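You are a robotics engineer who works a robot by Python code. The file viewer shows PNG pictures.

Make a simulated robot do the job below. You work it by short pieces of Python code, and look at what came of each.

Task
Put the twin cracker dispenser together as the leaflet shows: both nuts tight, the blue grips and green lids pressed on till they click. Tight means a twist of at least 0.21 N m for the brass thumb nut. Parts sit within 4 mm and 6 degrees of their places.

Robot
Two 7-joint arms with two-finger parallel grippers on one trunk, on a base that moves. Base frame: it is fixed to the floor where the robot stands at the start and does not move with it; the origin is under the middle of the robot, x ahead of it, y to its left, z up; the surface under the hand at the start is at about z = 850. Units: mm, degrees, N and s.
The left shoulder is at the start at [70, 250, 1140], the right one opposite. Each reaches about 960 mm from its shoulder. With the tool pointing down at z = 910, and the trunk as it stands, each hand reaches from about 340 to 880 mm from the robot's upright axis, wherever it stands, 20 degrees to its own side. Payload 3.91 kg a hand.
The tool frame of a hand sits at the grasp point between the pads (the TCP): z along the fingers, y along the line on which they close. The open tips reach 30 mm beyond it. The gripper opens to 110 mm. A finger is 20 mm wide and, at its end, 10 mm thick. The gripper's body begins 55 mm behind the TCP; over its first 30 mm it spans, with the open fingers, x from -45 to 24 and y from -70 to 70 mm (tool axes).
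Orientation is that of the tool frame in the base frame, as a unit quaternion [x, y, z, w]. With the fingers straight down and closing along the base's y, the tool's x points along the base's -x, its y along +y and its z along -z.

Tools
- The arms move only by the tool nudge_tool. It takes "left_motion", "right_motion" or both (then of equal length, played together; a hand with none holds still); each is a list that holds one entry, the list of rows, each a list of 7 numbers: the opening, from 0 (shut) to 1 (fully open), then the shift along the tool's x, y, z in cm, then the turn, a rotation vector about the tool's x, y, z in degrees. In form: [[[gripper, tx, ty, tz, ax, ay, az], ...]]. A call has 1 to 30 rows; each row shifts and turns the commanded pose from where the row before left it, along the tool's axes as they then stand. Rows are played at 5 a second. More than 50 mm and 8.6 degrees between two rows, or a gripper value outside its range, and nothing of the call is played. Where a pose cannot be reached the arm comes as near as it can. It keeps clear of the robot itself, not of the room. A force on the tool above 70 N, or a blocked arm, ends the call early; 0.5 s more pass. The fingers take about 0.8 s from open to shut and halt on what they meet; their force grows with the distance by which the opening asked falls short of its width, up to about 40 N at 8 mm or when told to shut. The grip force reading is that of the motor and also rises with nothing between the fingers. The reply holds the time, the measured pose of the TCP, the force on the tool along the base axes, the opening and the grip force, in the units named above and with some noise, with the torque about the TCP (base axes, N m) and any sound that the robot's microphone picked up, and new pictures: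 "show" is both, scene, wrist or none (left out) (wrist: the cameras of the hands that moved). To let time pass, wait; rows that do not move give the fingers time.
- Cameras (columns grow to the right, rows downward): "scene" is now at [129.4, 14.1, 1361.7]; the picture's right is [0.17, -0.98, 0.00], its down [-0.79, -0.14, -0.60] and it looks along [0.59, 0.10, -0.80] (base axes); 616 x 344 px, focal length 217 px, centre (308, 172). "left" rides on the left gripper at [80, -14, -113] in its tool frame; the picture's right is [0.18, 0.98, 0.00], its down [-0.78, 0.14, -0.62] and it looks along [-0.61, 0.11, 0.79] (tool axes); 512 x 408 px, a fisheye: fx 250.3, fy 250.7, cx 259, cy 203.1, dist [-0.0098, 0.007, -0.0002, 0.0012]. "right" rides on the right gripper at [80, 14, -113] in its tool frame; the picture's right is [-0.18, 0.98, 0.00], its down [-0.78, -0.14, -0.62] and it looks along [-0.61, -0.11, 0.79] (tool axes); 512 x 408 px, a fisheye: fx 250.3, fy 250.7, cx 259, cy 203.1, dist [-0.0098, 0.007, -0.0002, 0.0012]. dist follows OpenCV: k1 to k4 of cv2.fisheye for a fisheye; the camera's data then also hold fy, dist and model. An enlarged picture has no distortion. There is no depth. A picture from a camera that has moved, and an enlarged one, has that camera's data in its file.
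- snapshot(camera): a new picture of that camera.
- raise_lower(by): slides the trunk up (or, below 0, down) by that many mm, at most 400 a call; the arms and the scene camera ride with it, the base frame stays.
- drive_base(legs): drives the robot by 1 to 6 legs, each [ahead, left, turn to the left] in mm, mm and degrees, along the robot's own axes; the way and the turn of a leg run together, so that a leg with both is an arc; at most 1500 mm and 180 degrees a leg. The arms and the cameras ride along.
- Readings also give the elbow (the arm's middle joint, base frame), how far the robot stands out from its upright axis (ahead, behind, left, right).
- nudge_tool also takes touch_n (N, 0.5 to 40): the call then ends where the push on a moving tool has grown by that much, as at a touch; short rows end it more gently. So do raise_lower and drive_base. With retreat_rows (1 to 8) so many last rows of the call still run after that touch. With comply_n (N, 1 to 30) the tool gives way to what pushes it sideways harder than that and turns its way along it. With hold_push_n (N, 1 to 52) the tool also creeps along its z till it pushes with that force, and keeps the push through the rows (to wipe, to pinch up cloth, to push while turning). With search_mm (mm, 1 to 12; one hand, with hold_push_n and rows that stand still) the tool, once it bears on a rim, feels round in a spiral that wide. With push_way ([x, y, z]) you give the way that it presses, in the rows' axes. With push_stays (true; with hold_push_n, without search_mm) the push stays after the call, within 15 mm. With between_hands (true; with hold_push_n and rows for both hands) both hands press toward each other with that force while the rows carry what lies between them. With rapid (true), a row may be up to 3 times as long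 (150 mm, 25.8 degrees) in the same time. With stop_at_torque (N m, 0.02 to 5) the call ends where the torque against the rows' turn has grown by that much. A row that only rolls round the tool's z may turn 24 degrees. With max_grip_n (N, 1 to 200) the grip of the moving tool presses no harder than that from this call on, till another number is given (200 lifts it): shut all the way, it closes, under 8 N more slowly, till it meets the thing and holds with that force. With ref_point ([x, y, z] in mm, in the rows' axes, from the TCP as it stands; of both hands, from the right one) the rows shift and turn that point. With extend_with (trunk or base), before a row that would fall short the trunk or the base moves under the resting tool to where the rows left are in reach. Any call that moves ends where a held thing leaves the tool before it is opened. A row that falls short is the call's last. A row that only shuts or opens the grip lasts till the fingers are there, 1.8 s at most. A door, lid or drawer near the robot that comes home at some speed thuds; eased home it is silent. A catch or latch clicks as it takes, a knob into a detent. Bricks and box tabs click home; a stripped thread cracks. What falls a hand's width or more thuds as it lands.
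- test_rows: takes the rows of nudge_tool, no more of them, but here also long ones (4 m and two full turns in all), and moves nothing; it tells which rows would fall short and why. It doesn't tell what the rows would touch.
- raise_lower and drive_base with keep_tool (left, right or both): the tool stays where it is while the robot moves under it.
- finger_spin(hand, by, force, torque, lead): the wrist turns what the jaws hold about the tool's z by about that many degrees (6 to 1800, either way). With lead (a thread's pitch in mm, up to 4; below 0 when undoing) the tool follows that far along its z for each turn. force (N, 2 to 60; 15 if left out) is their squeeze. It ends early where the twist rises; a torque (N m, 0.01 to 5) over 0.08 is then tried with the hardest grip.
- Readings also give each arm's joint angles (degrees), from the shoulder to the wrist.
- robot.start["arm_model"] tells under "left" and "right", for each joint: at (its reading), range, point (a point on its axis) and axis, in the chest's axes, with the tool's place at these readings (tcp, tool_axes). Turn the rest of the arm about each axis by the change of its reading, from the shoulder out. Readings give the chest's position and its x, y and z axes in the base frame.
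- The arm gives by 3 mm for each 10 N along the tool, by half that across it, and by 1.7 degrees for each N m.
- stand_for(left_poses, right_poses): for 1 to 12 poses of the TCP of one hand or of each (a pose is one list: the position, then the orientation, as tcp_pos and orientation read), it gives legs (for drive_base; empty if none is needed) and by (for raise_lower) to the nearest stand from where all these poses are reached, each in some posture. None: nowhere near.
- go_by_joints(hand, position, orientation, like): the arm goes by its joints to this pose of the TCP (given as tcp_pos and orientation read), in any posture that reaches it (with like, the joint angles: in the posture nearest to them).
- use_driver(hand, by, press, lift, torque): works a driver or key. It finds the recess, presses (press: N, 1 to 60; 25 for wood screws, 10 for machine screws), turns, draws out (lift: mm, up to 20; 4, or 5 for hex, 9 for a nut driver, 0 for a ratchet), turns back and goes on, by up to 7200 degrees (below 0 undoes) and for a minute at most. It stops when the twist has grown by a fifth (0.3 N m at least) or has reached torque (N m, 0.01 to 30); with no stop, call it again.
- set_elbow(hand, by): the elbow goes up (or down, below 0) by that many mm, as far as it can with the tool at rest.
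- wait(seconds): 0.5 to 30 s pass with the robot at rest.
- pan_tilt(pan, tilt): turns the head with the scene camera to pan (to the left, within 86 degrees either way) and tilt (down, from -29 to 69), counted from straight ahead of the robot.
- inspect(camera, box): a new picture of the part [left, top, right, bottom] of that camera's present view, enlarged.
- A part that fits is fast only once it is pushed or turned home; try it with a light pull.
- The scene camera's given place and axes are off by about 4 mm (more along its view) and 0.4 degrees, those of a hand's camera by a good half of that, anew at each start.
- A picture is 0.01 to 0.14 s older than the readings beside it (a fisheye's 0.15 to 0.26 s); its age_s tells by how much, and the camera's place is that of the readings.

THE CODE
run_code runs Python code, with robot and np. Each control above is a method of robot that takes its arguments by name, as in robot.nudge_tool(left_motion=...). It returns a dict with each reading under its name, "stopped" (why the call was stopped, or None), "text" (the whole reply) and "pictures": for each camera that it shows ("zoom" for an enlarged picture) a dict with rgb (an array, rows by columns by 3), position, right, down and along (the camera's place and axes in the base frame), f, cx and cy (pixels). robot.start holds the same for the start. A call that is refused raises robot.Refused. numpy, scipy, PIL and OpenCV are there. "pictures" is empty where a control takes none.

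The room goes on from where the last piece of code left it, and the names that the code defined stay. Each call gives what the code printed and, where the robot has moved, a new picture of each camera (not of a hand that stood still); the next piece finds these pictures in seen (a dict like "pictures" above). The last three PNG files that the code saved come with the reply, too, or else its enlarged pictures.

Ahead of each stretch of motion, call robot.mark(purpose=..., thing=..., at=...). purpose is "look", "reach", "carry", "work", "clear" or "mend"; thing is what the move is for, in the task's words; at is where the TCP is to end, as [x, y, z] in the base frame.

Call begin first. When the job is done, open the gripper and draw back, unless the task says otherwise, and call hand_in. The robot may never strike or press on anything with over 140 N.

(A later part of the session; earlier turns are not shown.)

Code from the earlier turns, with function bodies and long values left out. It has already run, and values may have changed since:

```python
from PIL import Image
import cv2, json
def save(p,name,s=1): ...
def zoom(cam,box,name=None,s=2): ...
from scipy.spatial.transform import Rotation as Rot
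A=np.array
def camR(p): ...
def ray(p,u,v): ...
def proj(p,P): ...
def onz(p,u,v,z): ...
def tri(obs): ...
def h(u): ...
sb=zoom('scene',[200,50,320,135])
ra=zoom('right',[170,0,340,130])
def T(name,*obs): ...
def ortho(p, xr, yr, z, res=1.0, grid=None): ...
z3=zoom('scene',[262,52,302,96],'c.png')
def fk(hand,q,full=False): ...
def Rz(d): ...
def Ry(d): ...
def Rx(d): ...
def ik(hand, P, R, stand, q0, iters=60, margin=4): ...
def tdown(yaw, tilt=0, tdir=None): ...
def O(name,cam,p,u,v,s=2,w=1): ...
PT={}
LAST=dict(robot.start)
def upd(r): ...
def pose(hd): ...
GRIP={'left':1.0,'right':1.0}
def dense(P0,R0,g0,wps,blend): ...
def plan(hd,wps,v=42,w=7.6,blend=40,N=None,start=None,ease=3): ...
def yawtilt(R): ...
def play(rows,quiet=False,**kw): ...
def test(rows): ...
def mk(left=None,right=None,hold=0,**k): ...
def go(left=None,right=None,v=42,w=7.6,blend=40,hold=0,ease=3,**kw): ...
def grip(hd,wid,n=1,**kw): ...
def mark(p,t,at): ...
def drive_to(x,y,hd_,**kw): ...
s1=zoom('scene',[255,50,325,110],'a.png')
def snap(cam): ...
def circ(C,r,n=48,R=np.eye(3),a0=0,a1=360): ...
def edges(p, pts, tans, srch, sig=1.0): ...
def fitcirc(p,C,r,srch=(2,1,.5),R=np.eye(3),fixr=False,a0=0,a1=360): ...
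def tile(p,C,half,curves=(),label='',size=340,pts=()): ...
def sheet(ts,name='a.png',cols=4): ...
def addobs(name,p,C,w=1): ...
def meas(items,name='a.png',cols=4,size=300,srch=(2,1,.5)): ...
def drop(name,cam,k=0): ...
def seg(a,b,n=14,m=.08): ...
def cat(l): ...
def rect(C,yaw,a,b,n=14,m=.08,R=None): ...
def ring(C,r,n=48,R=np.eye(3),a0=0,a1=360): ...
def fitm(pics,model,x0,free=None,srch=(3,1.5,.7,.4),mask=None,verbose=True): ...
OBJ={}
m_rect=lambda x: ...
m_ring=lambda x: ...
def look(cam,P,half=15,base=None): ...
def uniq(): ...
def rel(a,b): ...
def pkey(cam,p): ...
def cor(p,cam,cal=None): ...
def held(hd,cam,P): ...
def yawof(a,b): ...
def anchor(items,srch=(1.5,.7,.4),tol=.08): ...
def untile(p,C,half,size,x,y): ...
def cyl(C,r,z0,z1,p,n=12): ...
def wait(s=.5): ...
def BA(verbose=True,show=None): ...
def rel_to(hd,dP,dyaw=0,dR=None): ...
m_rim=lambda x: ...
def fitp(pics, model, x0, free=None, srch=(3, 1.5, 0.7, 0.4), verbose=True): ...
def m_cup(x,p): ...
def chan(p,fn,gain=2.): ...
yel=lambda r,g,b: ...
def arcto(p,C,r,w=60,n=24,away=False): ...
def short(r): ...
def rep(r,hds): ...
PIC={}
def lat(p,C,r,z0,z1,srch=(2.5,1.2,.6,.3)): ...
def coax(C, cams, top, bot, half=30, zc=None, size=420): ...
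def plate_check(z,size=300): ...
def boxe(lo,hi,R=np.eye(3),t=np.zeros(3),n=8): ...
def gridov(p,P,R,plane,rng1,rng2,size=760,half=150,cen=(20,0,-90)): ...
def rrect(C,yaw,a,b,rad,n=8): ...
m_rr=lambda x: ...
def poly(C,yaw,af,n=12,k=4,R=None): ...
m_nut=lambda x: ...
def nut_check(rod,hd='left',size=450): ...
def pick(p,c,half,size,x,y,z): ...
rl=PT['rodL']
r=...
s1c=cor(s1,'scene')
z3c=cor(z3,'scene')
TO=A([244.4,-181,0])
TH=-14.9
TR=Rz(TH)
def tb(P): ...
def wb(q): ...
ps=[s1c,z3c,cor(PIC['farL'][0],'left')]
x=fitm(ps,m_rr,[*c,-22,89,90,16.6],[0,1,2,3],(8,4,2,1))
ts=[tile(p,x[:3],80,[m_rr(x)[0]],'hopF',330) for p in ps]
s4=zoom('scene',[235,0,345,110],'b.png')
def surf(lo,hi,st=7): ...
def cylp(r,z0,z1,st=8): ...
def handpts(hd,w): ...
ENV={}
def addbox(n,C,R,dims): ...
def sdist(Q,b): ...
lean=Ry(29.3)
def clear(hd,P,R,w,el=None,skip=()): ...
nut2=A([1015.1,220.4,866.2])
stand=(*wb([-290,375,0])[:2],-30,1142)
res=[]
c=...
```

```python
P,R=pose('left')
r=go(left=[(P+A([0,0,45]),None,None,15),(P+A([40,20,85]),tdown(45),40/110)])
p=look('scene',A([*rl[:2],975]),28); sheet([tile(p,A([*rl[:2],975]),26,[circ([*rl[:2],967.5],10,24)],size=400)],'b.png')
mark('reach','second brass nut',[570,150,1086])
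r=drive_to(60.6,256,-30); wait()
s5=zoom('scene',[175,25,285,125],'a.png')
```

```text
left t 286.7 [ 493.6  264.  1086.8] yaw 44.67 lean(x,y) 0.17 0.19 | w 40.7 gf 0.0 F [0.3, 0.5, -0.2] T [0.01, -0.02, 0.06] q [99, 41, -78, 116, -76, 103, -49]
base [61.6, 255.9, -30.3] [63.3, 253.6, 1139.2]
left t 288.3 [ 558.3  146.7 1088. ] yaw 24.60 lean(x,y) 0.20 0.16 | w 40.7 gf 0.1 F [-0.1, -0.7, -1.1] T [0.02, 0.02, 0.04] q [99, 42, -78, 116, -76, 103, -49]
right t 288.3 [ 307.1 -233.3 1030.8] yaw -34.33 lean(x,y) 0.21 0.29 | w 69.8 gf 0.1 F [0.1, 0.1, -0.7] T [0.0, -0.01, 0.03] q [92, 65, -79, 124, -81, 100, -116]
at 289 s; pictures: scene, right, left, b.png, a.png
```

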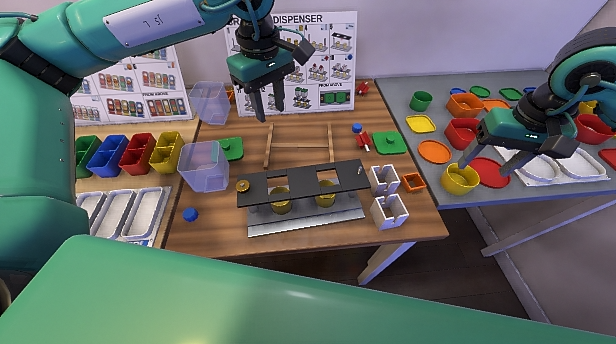

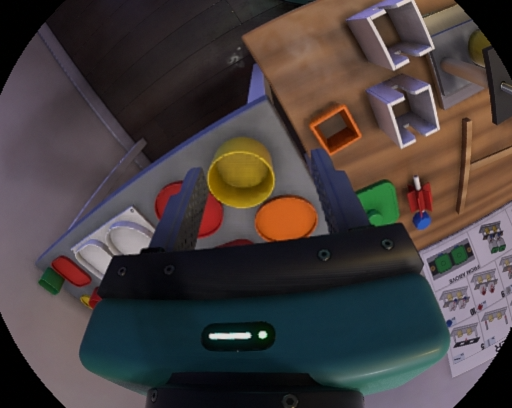

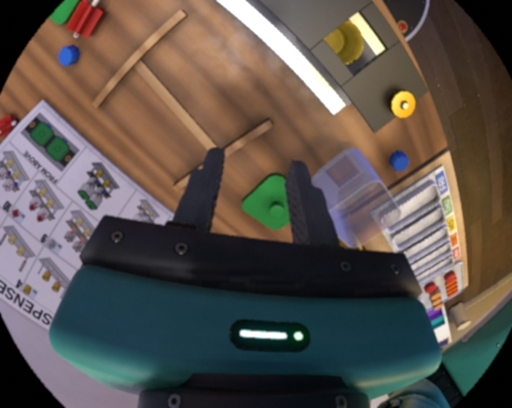

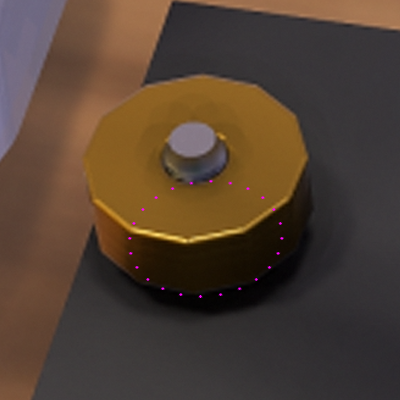

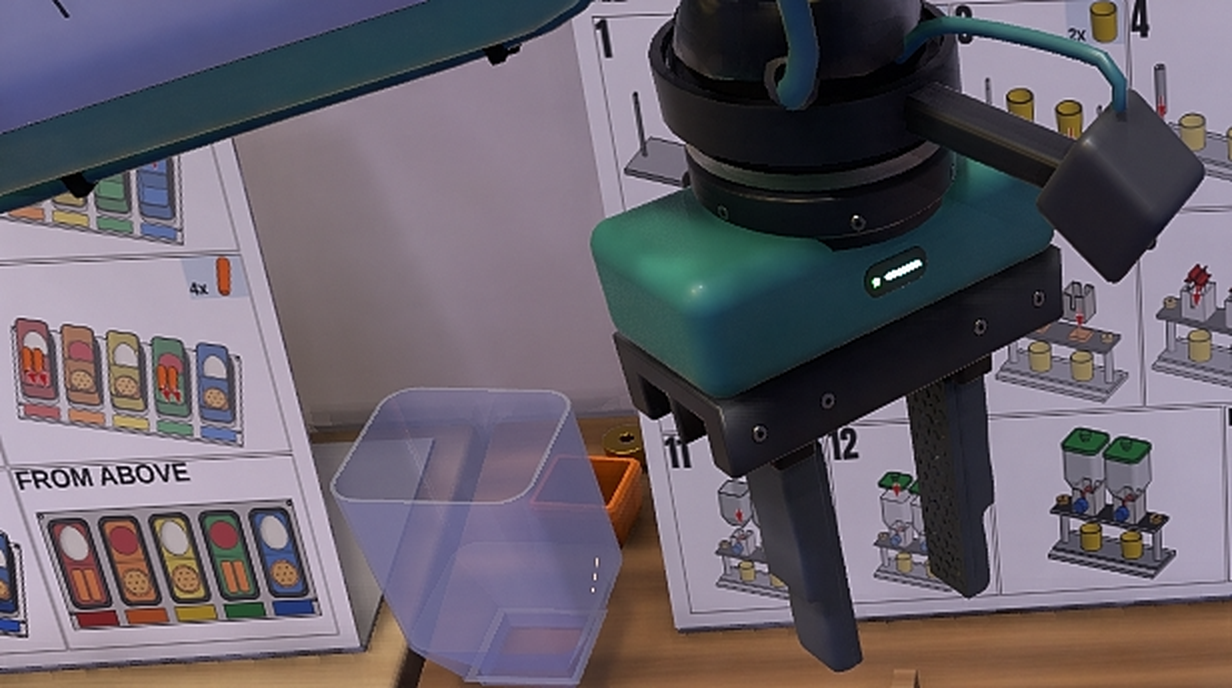

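```python
anchor([('scene','rodL'),('scene','rodR'),('left','rodL'),('right','rodR')],srch=(2,1,.5,.3)); BA(show=['rodL','rodR'])
s5c=cor(s5,'scene'); s1c=cor(s1,'scene'); s4c=cor(s4,'scene')
X,e=tri([(s5c,h(627),h(437)),(s1c,h(732),h(265))]); print('nut2',X,e,onz(s5c,h(627),h(437),866.2),onz(s1c,h(732),h(265),866.2))
def line3(obs):
    N=[];O_=[]
    for p,a,b in obs:
        o,d1=ray(p,h(a[0]),h(a[1])); o,d2=ray(p,h(b[0]),h(b[1])); n=np.cross(d1,d2); N.append(n/np.linalg.norm(n)); O_.append(o)
    return [np.r_[np.linalg.lstsq(A(N)[:,:2],[n@o-n[2]*z for n,o in zip(N,O_)],rcond=None)[0],z] for z in(855,1000,1110)]
zl_first=cor(sb,'scene')
print('leaf edge',[tb(x) for x in line3([(s5c,(677,628),(573,20)),(s1c,(721,553),(780,0)),(z3c,(696,686),(808,0))])])
print('leaf2 edge',[tb(x) for x in line3([(s5c,(363,647),(235,140)),(s1c,(279,485),(296,0)),(z3c,(163,543),(209,0))])])
print('leaf top',tb(tri([(s4c,h(731),h(20)),(cor(zoom('scene',[222,0,262,30]),'scene'),0,0)][:1]*2)[0]) if False else '')
w1=zoom('scene',[345,60,405,110],'a.png',1.5); w2=zoom('scene',[185,70,245,115],'b.png',1.5)
```

```text
scene rodL [0.5  0.18] r 2.97 e 0.01 
scene rodR [0.51 0.1 ] r 2.97 e 0.01 
left rodL [1.05 0.78] r 3.00 e 0.01 
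right rodR [-1.24 -1.16] r 2.96 e 0.02 
scene [-0.02  1.87 -3.81 -0.47  0.17 -0.05] +- [0.59 0.73 0.77 0.06 0.05 0.04]
left [ 1.76  1.21  0.67  0.2  -0.01 -0.04] +- [0.34 0.51 0.6  0.08 0.06 0.06]
right [ 1.08 -1.32 -1.77 -0.14  0.08 -0.29] +- [0.4  0.51 0.6  0.08 0.07 0.05]
rodL [453.23 245.56 986.66] +- [0.28 0.26 0.64] s0.1 r0.4 l0.1 s0.1 r0.1 s0.0 s0.0 s0.0 s0.0 r0.0 s0.0 l0.0 s0.0 l0.1
rodR [408.76  -6.69 986.77] +- [0.26 0.28 0.66] s0.1 s0.1 r0.1 r0.0 s0.1 s0.0 r0.0 s0.0 s0.0 s0.0 s0.0 r0.0 s0.0 r0.1
nut2 [1012.62  219.76  867.77] [0.45 0.45] [1015.65  219.41  866.2 ] [1015.07  220.25  866.2 ]
leaf edge [array([473.06, 542.06, 855.  ]), array([ 556.93,  542.7 , 1000.  ]), array([ 620.55,  543.19, 1110.  ])]
leaf2 edge [array([483.06, 705.32, 855.  ]), array([ 555.22,  701.52, 1000.  ]), array([ 609.95,  698.65, 1110.  ])]
leaf top
at 289 s; pictures: a.png, b.png
```

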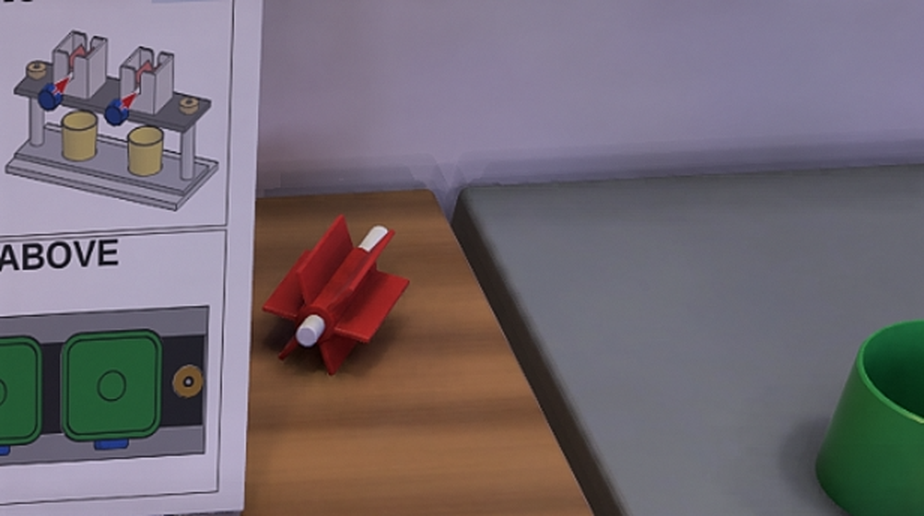

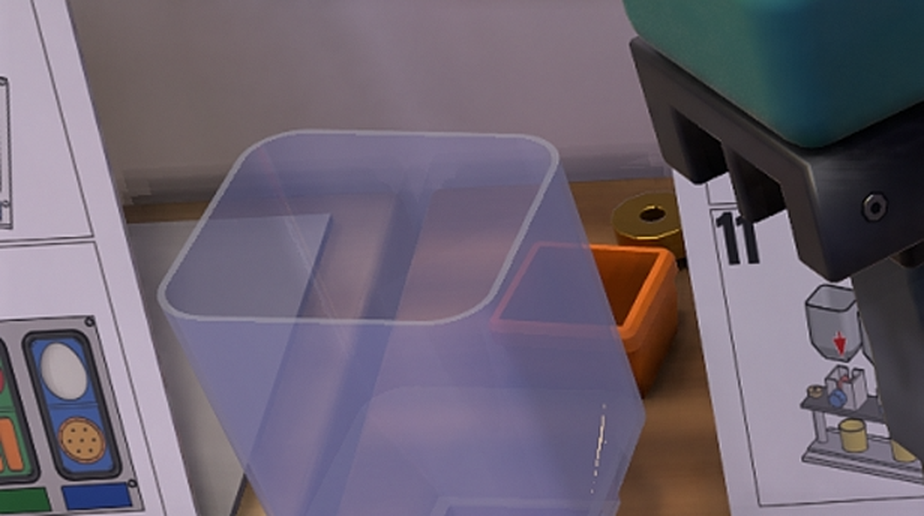

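```python
w1c,w2c=cor(w1,'scene'),cor(w2,'scene'); print(tb(onz(w1c,430/1.5,189/1.5,852)),tb(onz(w2c,520/1.5,182/1.5,852)))
# near chute as the size reference
c=A([392,-181,882.]); ps=[look('right',c,45),look('scene',c,45),cor(ra,'right')]
org=lambda r,g,b:np.clip((r-1.6*g)/(r+g+b+20)+.05,0,.25)*500
m_ch=lambda x:rrect(x[:3],x[3],x[4],x[5],4)
xn=fitm(ps,m_ch,[*c,0,48,48],None,(6,3,1.5,.7)); OBJ['chuteN']=xn
ts=[tile(p,xn[:3],42,[m_ch(xn)[0]],'chuteN',300) for p in ps]
c=A([961,247,xn[2]]); ps=[w2c,s1c,cor(z3,'scene')]
xf=fitm(ps,m_ch,[*c,-24,xn[4],xn[5]],[0,1,3],(6,3,1.5,.7)); OBJ['chuteF']=xf; print(tb(xf[:3]))
ts+=[tile(p,xf[:3],42,[m_ch(xf)[0]],'chuteF',300) for p in ps]; sheet(ts,cols=3)
```

```text
[689.92  -3.32 852.  ] [688.52 641.57 852.  ]
fit [ 387.22 -182.01  880.01   -7.34   43.69   43.7 ] med err 0.06
fit [959.89 247.9  880.01 -25.69  43.69  43.7 ] med err 0.14
[581.15 598.45 880.01]
at 289 s; pictures: a.png
```

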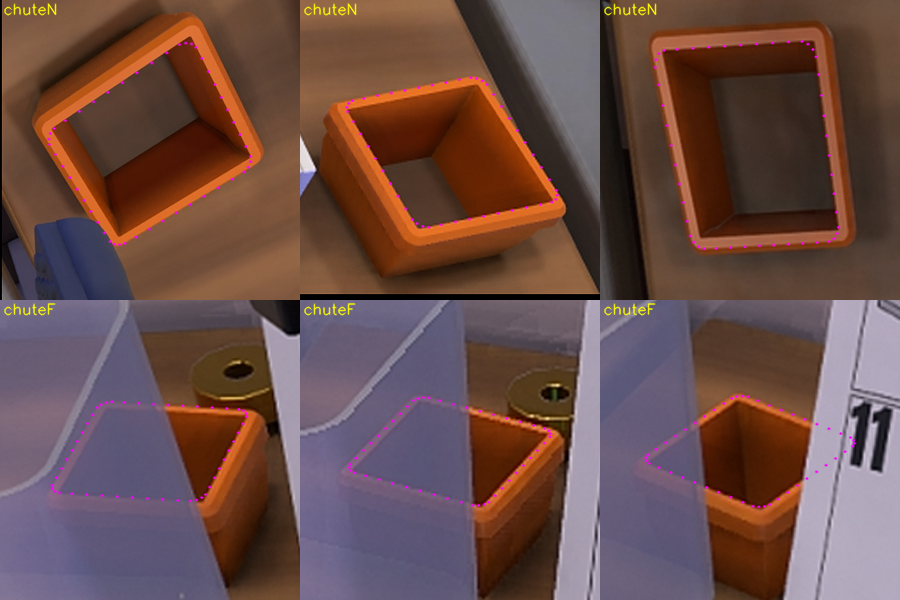

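```python
addbox('chuteF',[959.3,247.3,867],Rz(-25.7),[50.5,50.5,30]); addbox('leaf',wb([481+74+2,544.5-210,852+132]),TR@lean,[5,421,304]); addbox('leaf2',wb([482+72+2,702+210,852+132]),TR@lean,[5,421,304])
nut2=A([1015.2,219.8,866.2]); stand=(61.6,255.9,-30.3,1140)
def nutgrasp(tau,phi,xo=-2.,low=1.5):
    hdg=TH-phi; R=tdown(hdg+180,tau,hdg); t=np.radians(tau)
    # nut middle at tool (xo,0,zo); the lowest finger corner stands `low` above the table
    zo=30-((861.2-852.3-low)-(10+xo)*np.sin(t))/np.cos(t)
    return nut2+A([0,0,-5])-R@A([xo,0,zo]),R,zo
res=[]
for tau in(26,30,34,38):
    for phi in(20,25,30,35):
        P,R,zo=nutgrasp(tau,phi); q,e,el=ik('left',P,R,stand,[78,42,-79,51,-95,56,-8],100); c=clear('left',P,R,37,el,skip=[('finger','table')])
        res.append((c[0][0],tau,phi,round(zo,1),e,c[:4]))
for r_ in sorted(res,key=lambda x:-x[0])[:6]: print(r_)
```

```text
(7.5, 30, 25, np.float64(26.1), 0.0, [(7.5, 'finger', 'chuteF'), (8.8, 'body', 'leaf'), (11.9, 'finger', 'foot'), (12.6, 'cam', 'wall')])
(5.3, 30, 30, np.float64(26.1), 0.1, [(5.3, 'finger', 'chuteF'), (11.0, 'cam', 'wall'), (12.0, 'body', 'leaf'), (12.0, 'finger', 'foot')])
(5.3, 34, 25, np.float64(26.5), 0.0, [(5.3, 'finger', 'chuteF'), (7.9, 'body', 'hopF'), (9.0, 'body', 'leaf'), (12.5, 'finger', 'foot')])
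(4.8, 30, 20, np.float64(26.1), 0.0, [(4.8, 'body', 'leaf'), (10.6, 'finger', 'chuteF'), (11.7, 'finger', 'foot'), (14.4, 'cam', 'wall')])
(4.7, 34, 20, np.float64(26.5), 0.1, [(4.7, 'body', 'leaf'), (8.2, 'body', 'hopF'), (8.4, 'finger', 'chuteF'), (11.8, 'wrist', 'hopF')])
(3.8, 30, 35, np.float64(26.1), 0.0, [(3.8, 'finger', 'chuteF'), (8.1, 'j6', 'leaf2'), (9.8, 'cam', 'wall'), (12.4, 'finger', 'foot')])
at 289 s; pictures: none, as the robot has not moved
```

```python
Pn,Rn,zo=nutgrasp(30,26); print(Pn,tb(Pn))
def checkrows(hd,rows,w=None,skip=(),step=1,q=None,show=True):
    P,R=pose(hd); q=A(LAST[hd+'_joint angles']) if q is None else q; x,y,th=LAST['robot x, y, heading']; st=(x,y,th,LAST['chest position'][2]); out=[]
    for i,row in enumerate(rows):
        P=P+R@A(row[1:4])*10; R=R@Rot.from_rotvec(np.radians(row[4:])).as_matrix(); q,e,el=ik(hd,P,R,st,q,40,margin=1)
        c=clear(hd,P,R,row[0]*110 if w is None else w,el,skip); out.append((c[0][0],i,c[0][1:],e))
    if show: print('min clearance',sorted(out)[:4],'ik',max(o[3] for o in out))
    return out
addbox('disp',[431,119.5,920],Rz(-10),[126,290,136])
for back in(20,40,60,90,120,150,180,210):
    s_=''
    for up in(0,.3):
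        dv=-Rn[:,2]+A([0,0,up]); P=Pn+dv/np.linalg.norm(dv)*back; q,e,el=ik('left',P,Rn,stand,[78,42,-79,51,-95,56,-8],100); s_+=str(clear('left',P,Rn,37,el)[:2])+'   '
    print(back,s_)
```

```text
[1006.66  227.2   884.78] [631.66 590.48 884.78]
20 [(5.8, 'body', 'hopF'), (7.7, 'body', 'leaf')]   [(7.4, 'body', 'leaf'), (8.1, 'body', 'hopF')]   
40 [(5.9, 'body', 'hopF'), (8.1, 'body', 'leaf')]   [(6.5, 'body', 'leaf'), (10.4, 'body', 'hopF')]   
60 [(6.3, 'body', 'hopF'), (7.7, 'body', 'leaf')]   [(6.5, 'body', 'leaf'), (12.9, 'body', 'hopF')]   
90 [(11.9, 'body', 'leaf2'), (16.4, 'body', 'leaf')]   [(9.9, 'body', 'leaf'), (14.6, 'body', 'leaf2')]   
120 [(13.1, 'body', 'leaf2'), (38.2, 'finger', 'leaf')]   [(15.5, 'body', 'leaf2'), (31.5, 'body', 'leaf')]   
150 [(24.3, 'body', 'leaf2'), (41.9, 'finger', 'leaf2')]   [(24.0, 'body', 'leaf2'), (38.0, 'finger', 'leaf')]   
180 [(39.7, 'body', 'leaf2'), (43.3, 'finger', 'leaf2')]   [(35.3, 'body', 'leaf2'), (40.7, 'finger', 'leaf')]   
210 [(48.1, 'finger', 'leaf2'), (61.9, 'body', 'leaf2')]   [(52.3, 'finger', 'leaf'), (52.5, 'body', 'leaf2')]
at 289 s; pictures: none, as the robot has not moved
```

```python
dv=-Rn[:,2]+A([0,0,.2]); dv/=np.linalg.norm(dv); Pl=Pn+dv*140
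rows=mk(left=[(A([760,260,1100]),tdown(120,18,-35),38/110),(Pn+dv*230,Rn,37/110),(Pl,)],blend=60)
o=checkrows('left',rows['left']); t=test(rows); print(t)
if min(x[0] for x in o)>10 and 'every row' in t:
    mark('reach','second brass nut',Pl); r=play(rows); wait(); print(LAST['left_elbow'],clear('left',*pose('left'),37,A(LAST['left_elbow']))[:4])
    p=look('left',nut2,75); sheet([tile(p,nut2,75,[circ(nut2,14.3,24),m_ch([959.3,247.3,881,-25.7,50,50])[0]],size=700)])
```

```text
min clearance [(20.4, 21, ('body', 'leaf2'), 0.1), (24.7, 20, ('body', 'leaf2'), 0.0), (33.4, 19, ('body', 'leaf2'), 0.0), (54.1, 18, ('finger', 'leaf2'), 0.0)] ik 0.2
every row is in reach
left t 294.4 [ 961.9  264.8 1011.2] yaw 139.11 lean(x,y) 22.25 -18.84 | w 38.0 gf 0.1 F [-0.5, 0.0, -0.4] T [-0.02, 0.0, 0.0] q [89, 54, -82, 71, -96, 67, 6]
[619.3, 581.2, 1137.4] [(21.1, 'body', 'leaf2'), (36.3, 'finger', 'leaf'), (46.1, 'finger', 'leaf2'), (48.2, 'body', 'leaf')]
at 295 s; pictures: scene, left, a.png
```

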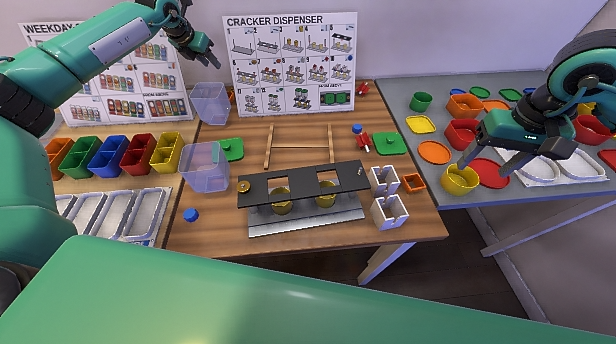

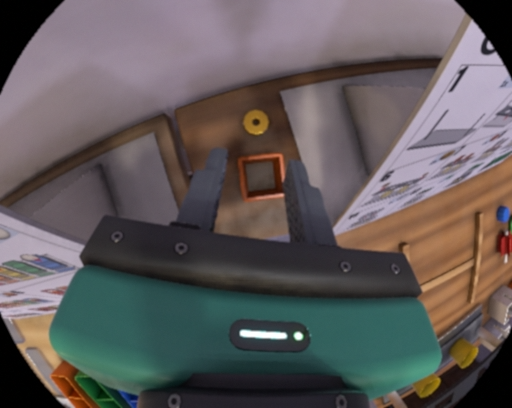

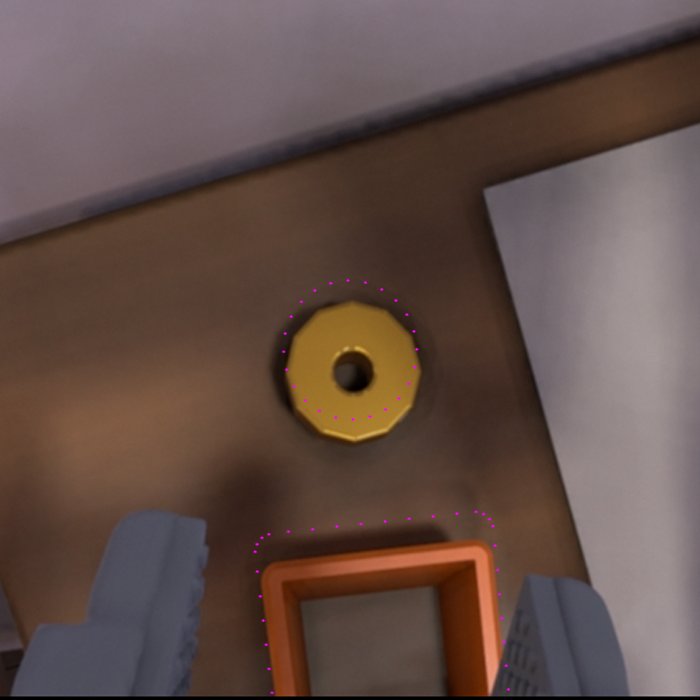

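```python
p=look('left',nut2,28); c=pick(look('left',nut2,75),nut2,75,700,353,371,866.5); best=None
for y0 in(0,10,20): x=fitm([p],m_nut,[*c,y0,27.9],[0,1,3,4],(1,.6,.3))
xnut=x; X,e=tri([(p,*proj(p,x[:3])),(s5c,h(627),h(437)),(s1c,h(732),h(265))]); print('tri',X,e)
ts=[tile(p,x[:3],22,[m_nut(x)[0]],size=350)]
p=look('left',[955,250,881],45); m_in=lambda x:rect(x[:3],x[3],x[4],x[4])
xc=fitm([p],lambda x:rrect(x[:3],x[3],x[4],x[4],4),[955.2,250.5,881.5,-25.7,50],[0,1,3,4],(2,1,.5)); ts.append(tile(p,xc[:3],40,[rrect(xc[:3],xc[3],xc[4],xc[4],4)[0]],size=350)); PIC['chuteF']=[p]
b=snap('left'); im=cv2.resize(b['rgb'],None,fx=2,fy=2,interpolation=cv2.INTER_CUBIC)
for n in('leaf','leaf2','hopF'):
    C,R_,hf=ENV[n]
    for u in proj(b,boxe(-hf,hf,R_,C,6)): cv2.circle(im,(int(u[0]*2),int(u[1]*2)),1,(255,0,255),-1)
for u in proj(b,A([wb([693,l,852]) for l in range(400,800,10)])): cv2.circle(im,(int(u[0]*2),int(u[1]*2)),1,(0,255,0),-1)
Image.fromarray(im[:600]).save('b.png'); sheet(ts)
p=look('scene',pose('left')[0]+A([-20,20,40]),140); P,R=pose('left'); H=handpts('left',38)
sheet([tile(p,P+A([-20,20,40]),130,[boxe([-24,-61,-112],[24,61,-50],R,P),boxe([-46,-35,-112],[-24,35,-62],R,P),boxe([64,-34,-152],[104,6,-104],R,P)],size=600)],'c.png')
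```

```text
fit [1011.14  221.55  866.5     2.59   27.99] med err 0.11
fit [1011.18  221.56  866.5    14.17   27.88] med err 0.04
fit [1011.18  221.56  866.5    14.24   27.88] med err 0.04
tri [1011.17  220.42  868.42] [1.43 1.15 0.31]
fit [955.46 249.76 881.5  -25.41  47.52] med err 0.02
at 295 s; pictures: b.png, a.png, c.png
```

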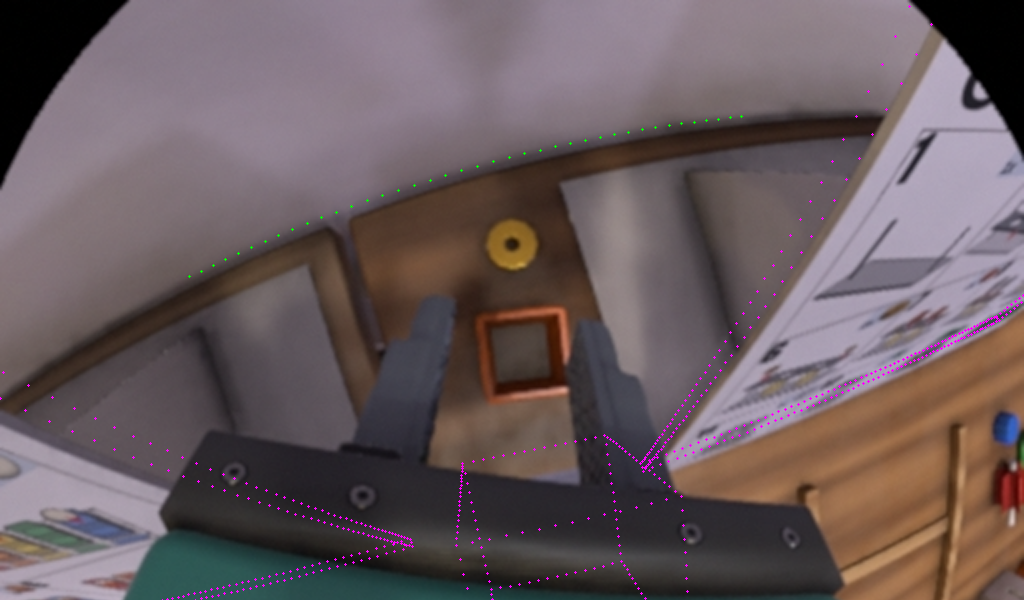

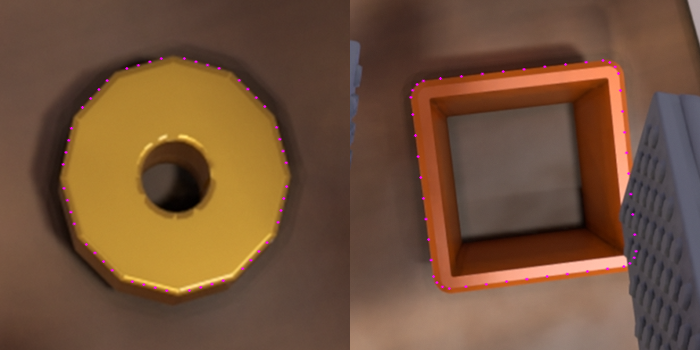

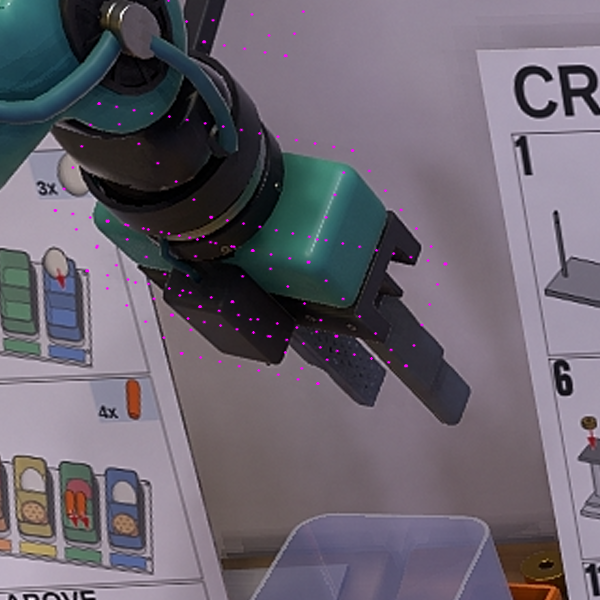

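```python
nut2=A([1011.2,221.5,866.6]); addbox('chuteF',[955.4,249.8,867],Rz(-25.4),[50.5,50.5,30]); res=[]
for tau in(27,28,29,30):
    for phi in(26,28,30):
        P,R,zo=nutgrasp(tau,phi,low=2); dv=-R[:,2]+A([0,0,.25]); dv/=np.linalg.norm(dv); c=[]
        for back in(0,20,45,70):
            c+=clear('left',P+dv*back,R,37,A([640,540,1110.]),skip=[('finger','table')])[:2]
        res.append((sorted(c)[0][0],tau,phi,sorted(c)[:3]))
res.sort(key=lambda x:-x[0]); print(res[:3])
Pn,Rn,zo=nutgrasp(res[0][1],res[0][2],low=2); dv=-Rn[:,2]+A([0,0,.25]); dv/=np.linalg.norm(dv); print(Pn,zo)
rows=mk(left=[(Pn+dv*100,Rn,37/110),(Pn+dv*12,)],v=5,w=2,ease=1,blend=10); o=checkrows('left',rows['left'],step=2)
mark('reach','second brass nut',Pn); r=play(rows,touch_n=3); wait(); P,R=pose('left'); print(P-(Pn+dv*12))
p=look('left',nut2,45); x=fitm([p],m_nut,[*nut2,14.2,27.9],[0,1],(3,1.5,.6,.3)); print(x[:3]-nut2); sheet([tile(p,nut2,42,[m_nut(x)[0]],size=500)])
```

```text
[(7.2, 27, 30, [(7.2, 'body', 'leaf'), (7.4, 'finger', 'chuteF'), (7.9, 'cam', 'wall')]), (7.0, 29, 28, [(7.0, 'body', 'leaf'), (7.1, 'finger', 'chuteF'), (7.5, 'body', 'hopF')]), (6.8, 28, 30, [(6.8, 'finger', 'chuteF'), (8.2, 'body', 'leaf'), (9.3, 'body', 'leaf')])]
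[1003.99  228.68  885.97] 26.33215255627824
min clearance [(7.3, 13, ('body', 'leaf'), 0.0), (7.7, 12, ('body', 'leaf'), 0.0), (7.7, 15, ('body', 'leaf'), 0.0), (7.8, 14, ('body', 'leaf'), 0.0)] ik 0.2
left t 300.5 [1001.6  231.8  897.5] yaw 135.10 lean(x,y) 18.70 -18.88 | w 38.0 gf 0.1 F [0.0, -0.5, -1.0] T [-0.01, 0.01, 0.05] q [82, 44, -85, 53, -92, 59, -6]
[ 0.55 -0.21  0.48]
fit [1012.11  221.44  866.6    14.2    27.9 ] med err 0.10
[ 0.91 -0.06  0.  ]
at 301 s; pictures: scene, left, a.png
```

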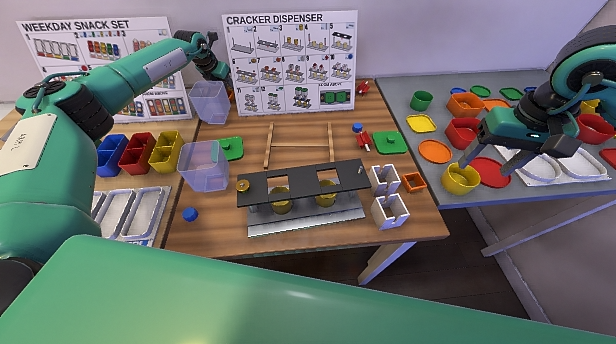

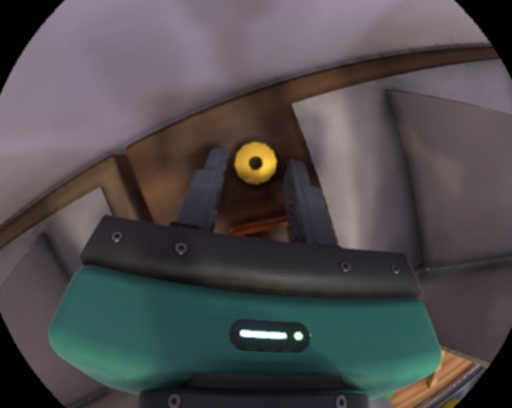

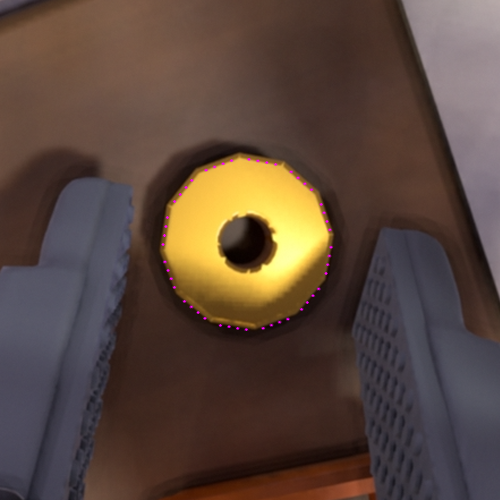

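```python
r=go(left=[(Pn+A([.8,0,-1]),)],v=3,ease=1,touch_n=2.5); r=grip('left',0,max_grip_n=30)
P,R=pose('left'); p=look('left',nut2,40); x=fitm([p],m_nut,[*nut2,14.2,27.9],[0,1,3],(3,1.5,.6,.3)); nt=R.T@(x[:3]-P); print('nut top in tool',nt); Rg=R.copy(); xg_=x.copy()
sheet([tile(p,nut2,34,[m_nut(x)[0]],size=450)])
```

```text
left t 302.4 [1003.4  228.3  882.8] yaw 135.13 lean(x,y) 18.75 -18.78 | w 38.0 gf 0.1 F [0.2, 0.6, -0.1] T [0.01, 0.0, 0.03] q [81, 42, -85, 51, -91, 58, -8]
left t 303.2 [1003.4  227.1  884.2] yaw 135.22 lean(x,y) 19.08 -18.90 | w 26.8 gf 27.7 F [-0.3, -0.4, 0.8] T [0.04, -0.04, 0.0] q [81, 43, -85, 52, -92, 58, -7]
fit [1011.    221.34  866.6    14.13   27.9 ] med err 0.08
nut top in tool [ 0.29 -1.26 19.97]
at 303 s; pictures: scene, left, a.png
```

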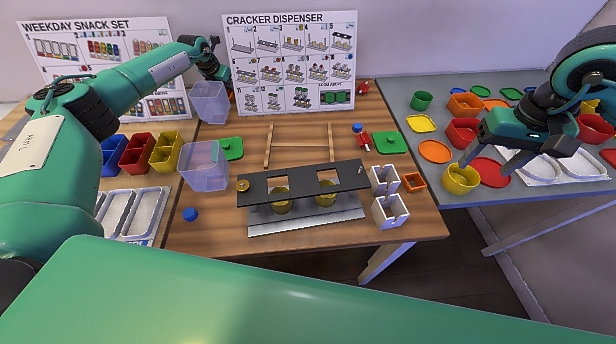

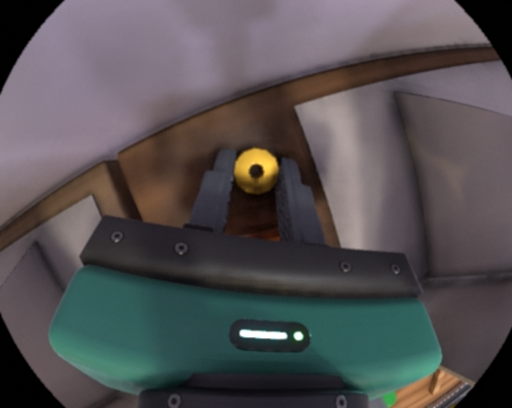

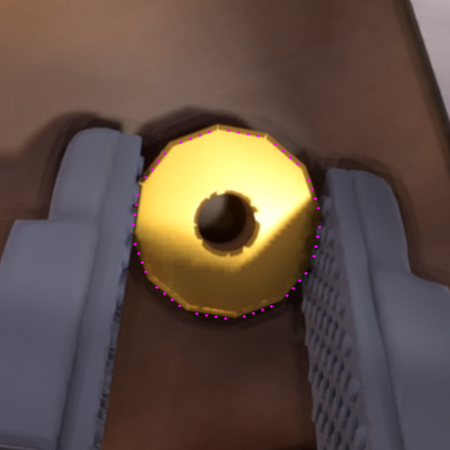

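```python
rr=PT['rodR']; Rt=Rz(-30)@Rg; top=A([rr[0],rr[1],rr[2]+14+4.5]); Pt=top-Rt@nt
P,R=pose('left')
r1=plan('left',[(P+dv*12+A([0,0,4]),None,None,5),(P+dv*150+A([0,0,4]),)],v=16,ease=2)
o=checkrows('left',r1,w=28,skip=[('finger','table')])
mark('carry','second brass nut',Pt); r=play({'left':r1})
P,R=pose('left')
rows=mk(left=[(P+dv*80,None),(A([700,200,1090]),Rz(-12)@Rg),(Pt+A([15,15,45]),Rt,None,30),(Pt,)],blend=70); o=checkrows('left',rows['left'],w=28); t=test(rows); print(t)
if 'every row' in t:
    r=play(rows); wait(); P,R=pose('left'); print(P-Pt)
    ts=[]; pv={}
    for cam in('left','scene','right'):
        p=look(cam,rr+A([0,0,6]),30); pv[cam]=p; ts.append(tile(p,rr+A([0,0,6]),26,[circ(rr,2.96,12)],cam,450))
    sheet(ts)
```

```text
min clearance [(5.5, 4, ('body', 'leaf'), 0.3), (5.9, 3, ('body', 'leaf'), 0.3), (6.5, 2, ('body', 'leaf'), 0.3), (7.0, 1, ('body', 'leaf'), 0.3)] ik 0.3
left t 306.0 [ 965.5  268.1 1029.5] yaw 135.24 lean(x,y) 19.13 -18.79 | w 26.8 gf 27.5 F [0.4, 0.2, -0.2] T [0.01, 0.03, -0.03] q [92, 53, -84, 67, -92, 70, 0]
min clearance [(3.6, 19, ('finger', 'disp'), 0.2), (13.9, 18, ('finger', 'disp'), 0.0), (25.1, 0, ('body', 'leaf2'), 0.1), (33.9, 17, ('finger', 'disp'), 0.0)] ik 0.2
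every row is in reach
left t 311.0 [ 403.9    3.9 1024. ] yaw 105.04 lean(x,y) 6.81 -26.47 | w 26.8 gf 27.3 F [-0.1, 0.3, -0.4] T [0.03, -0.01, 0.03] q [98, 21, -88, 128, -106, 77, 65]
[-1.25  1.7   1.03]
at 312 s; pictures: scene, left, a.png
```

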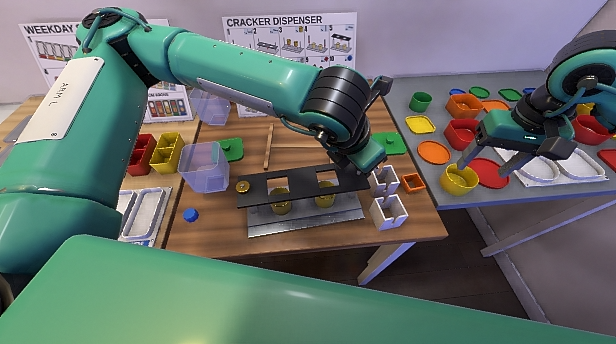

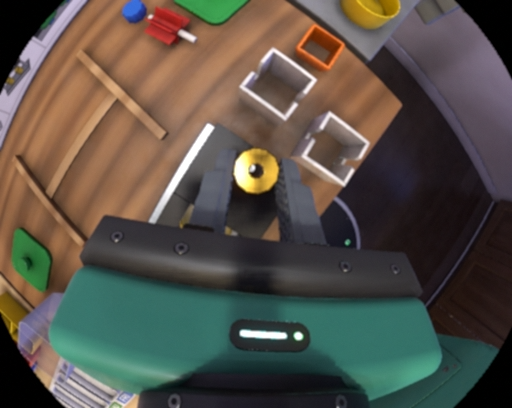

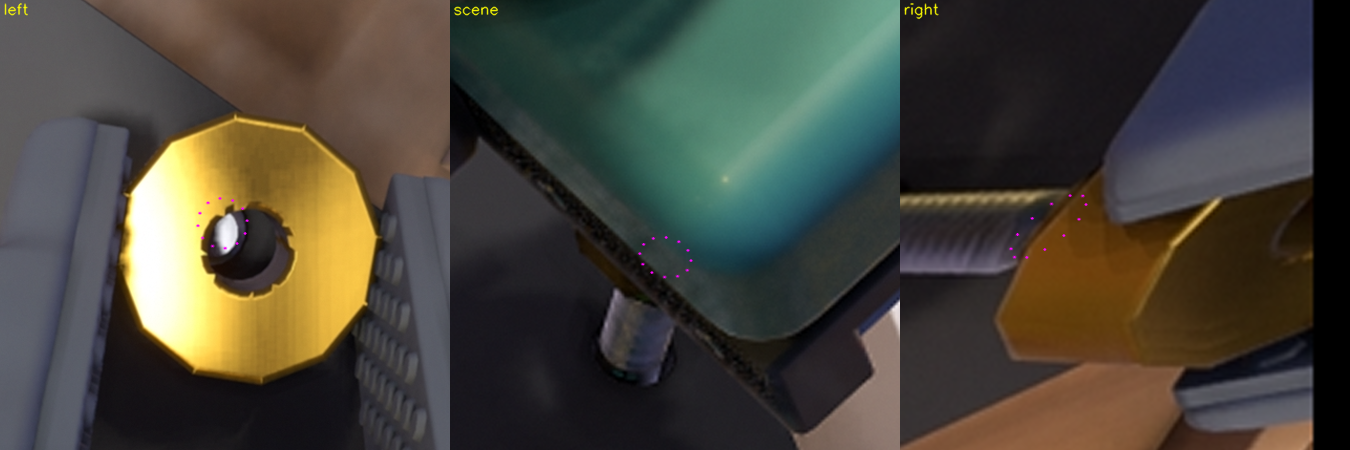

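```python
p=pv['left']; c=rr+A([0,0,6]); zt=(P+R@nt)[2]
N=pick(p,c,26,450,250,249,zt); Tp=pick(p,c,26,450,215.5,231.5,rr[2]); print('nut',N-rr,'tip',Tp-rr,'by readings',P+R@nt-rr)
d=N-Tp; print(d)
P1=P+A([-d[0],-d[1],-1.5]); r=go(left=[(P1,)],v=3,ease=1); wait(); P,R=pose('left')
p=look('left',c,30); sheet([tile(p,c,26,[circ(rr,2.96,12)],size=450)])
```

```text
nut [-2.51  1.   19.53] tip [0.3  1.27 0.  ] by readings [-1.34  1.68 19.53]
[-2.82 -0.26 19.53]
left t 312.1 [ 406.3    4.9 1022.8] yaw 105.02 lean(x,y) 6.72 -26.41 | w 26.8 gf 27.5 F [-0.6, -0.3, -0.7] T [-0.01, -0.01, -0.01] q [97, 22, -88, 128, -106, 77, 65]
at 313 s; pictures: scene, a.png
```

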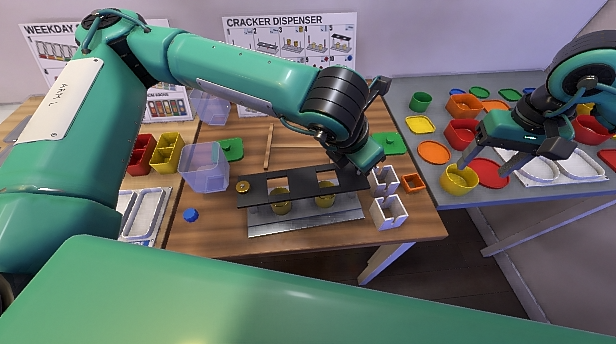

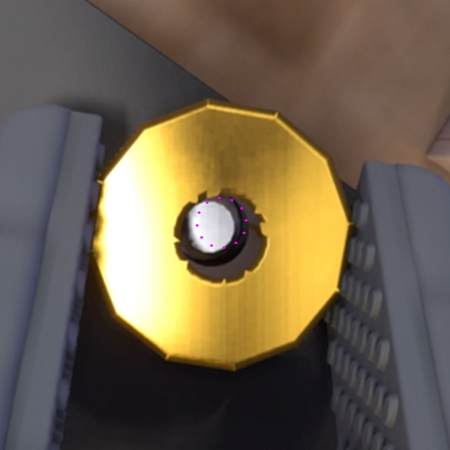

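```python
P,R=pose('left'); r=go(left=[(P+A([.3,-.2,-3]),),(A([P[0]+.3,P[1]-.2,1003]),)],v=2.5,ease=1,blend=1,touch_n=4); P,R=pose('left'); print('nut top',P+R@nt)
```

```text
left t 315.0 [ 405.8    5.1 1006.3] yaw 105.04 lean(x,y) 6.81 -26.47 | w 26.3 gf 24.0 F [0.0, 0.5, -0.7] T [-0.04, -0.01, -0.04] q [96, 22, -89, 129, -109, 77, 65]
  >> stopped in row 9 (left hand): the force on the tool changed by as much as was asked; the commanded pose now lies on the row's line, as far along as the tool got ["stopped in row 9 (left hand): the force on the tool changed by as much as was asked; the commanded pose now lies on the row's line, as far along as the tool got"]
nut top [409.45  -3.73 988.71]
at 315 s; pictures: scene, left
```

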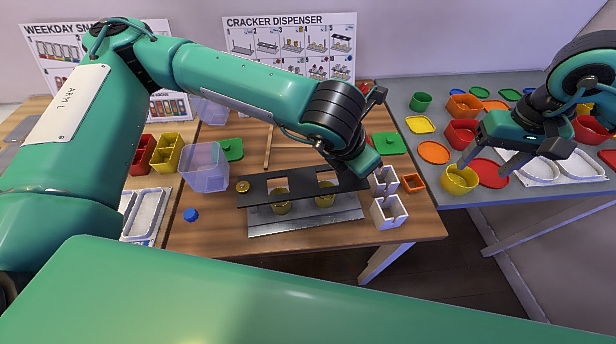

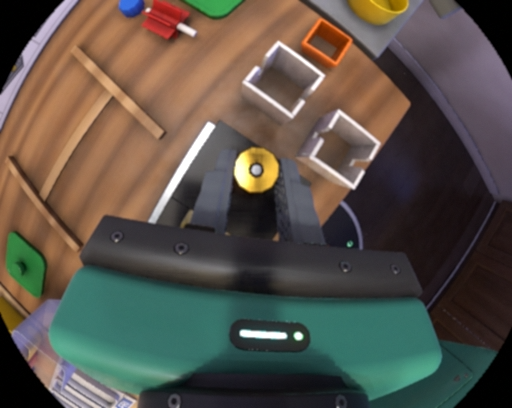

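```python
grip('left',44,quiet=True); mark('work','brass nut',[rr[0],rr[1],1009])
P,R=pose('left'); top=A([rr[0]+.3,rr[1]+1.2,988.7])
r=go(left=[(top-tdown(104.5,13,-75.5)@A([0,0,20]),tdown(104.5,13,-75.5)),(top+A([0,0,20]),tdown(104.1))],ease=2,blend=3); wait(); P,R=pose('left')
p=look('left',top,26); x=fitm([p],m_nut,[*top,14,27.9],[0,1,3],(3,1.5,.6,.3)); print('nut in tool',R.T@(x[:3]-P),x[:3]-rr)
b=snap('left'); print(proj(b,x[:3]))
sheet([tile(p,top,30,[m_nut(x)[0]],size=450)])
```

```text
left t 316.8 [ 409.    -4.4 1009.8] yaw 104.06 lean(x,y) -0.07 -0.09 | w 43.8 gf 0.0 F [0.3, -0.6, -0.5] T [0.0, -0.01, 0.0] q [98, 13, -89, 111, -82, 90, 52]
fit [409.24  -7.13 988.7   28.55  27.9 ] med err 0.13
nut in tool [ 2.71  0.09 20.8 ] [ 0.48 -0.44  1.93]
[257.18 170.36]
at 317 s; pictures: scene, left, a.png
```

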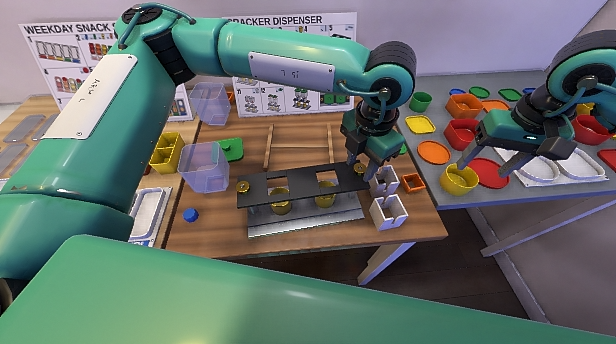

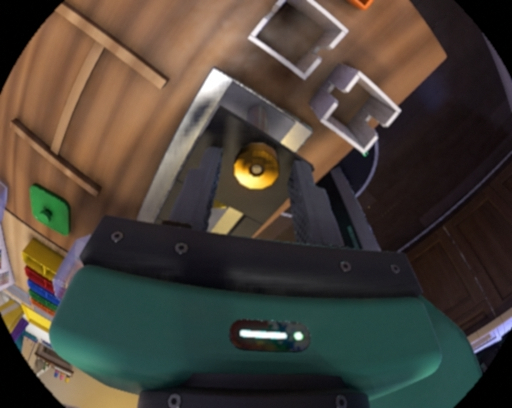

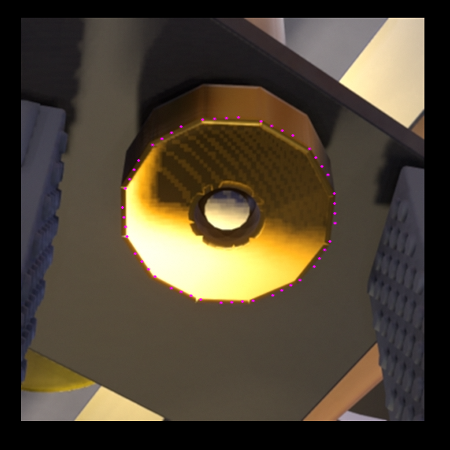

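```python
r=play({'left':[[.4,.24,0,.03,0,0,0]]})
r=upd(robot.finger_spin(hand='left',by=1000,force=25,torque=0.3,lead=1.25)); rep(r,['left']); GRIP['left']=LAST['left_gripper_width']/110
wait(); P,R=pose('left'); p=look('left',top-A([0,0,3]),26); sheet([tile(p,top-A([0,0,3]),24,[circ(rr,2.96,12)],size=350)])
```

```text
left t 317.8 [ 409.5   -7.3 1008.1] yaw 104.06 lean(x,y) -0.09 0.07 | w 43.8 gf 0.0 F [-0.6, 0.0, 0.3] T [0.0, 0.01, 0.04] q [98, 13, -89, 111, -82, 90, 52]
left t 375.9 [ 408.7   -7.  1005.7] yaw 3.43 lean(x,y) -0.58 0.33 | w 41.1 gf 0.0 F [-0.2, 0.3, 0.4] T [0.03, 0.02, 0.01] q [89, 12, -81, 110, -87, 99, -48]
  >> None ['fingers rolled: 1000.0', 'strokes: 7']
at 376 s; pictures: scene, left, a.png
```

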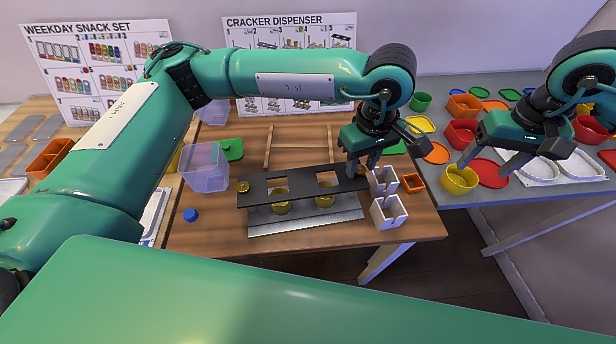

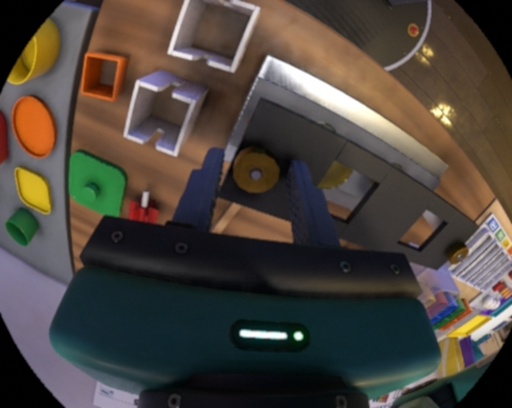

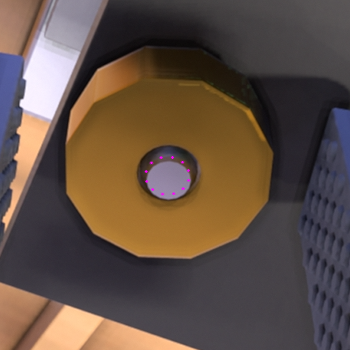

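```python
r=upd(robot.finger_spin(hand='left',by=800,force=25,torque=0.3,lead=1.25)); rep(r,['left']); GRIP['left']=LAST['left_gripper_width']/110
wait(); P,R=pose('left'); c=A([rr[0],rr[1],983]); p=look('left',c,26); sheet([tile(p,c,24,[circ(rr,2.96,12)],size=350)])
```

```text
left t 418.1 [ 407.8   -6.7 1004.4] yaw 73.58 lean(x,y) -0.98 0.55 | w 41.2 gf 0.0 F [0.5, 0.2, 0.3] T [0.02, 0.0, -0.01] q [90, 12, -81, 110, -86, 98, 22]
  >> the twist at the wrist rose to the torque asked for ['fingers rolled: 464.0', 'strokes: 6', 'stopped: the twist at the wrist rose to the torque asked for']
at 419 s; pictures: scene, left, a.png
```

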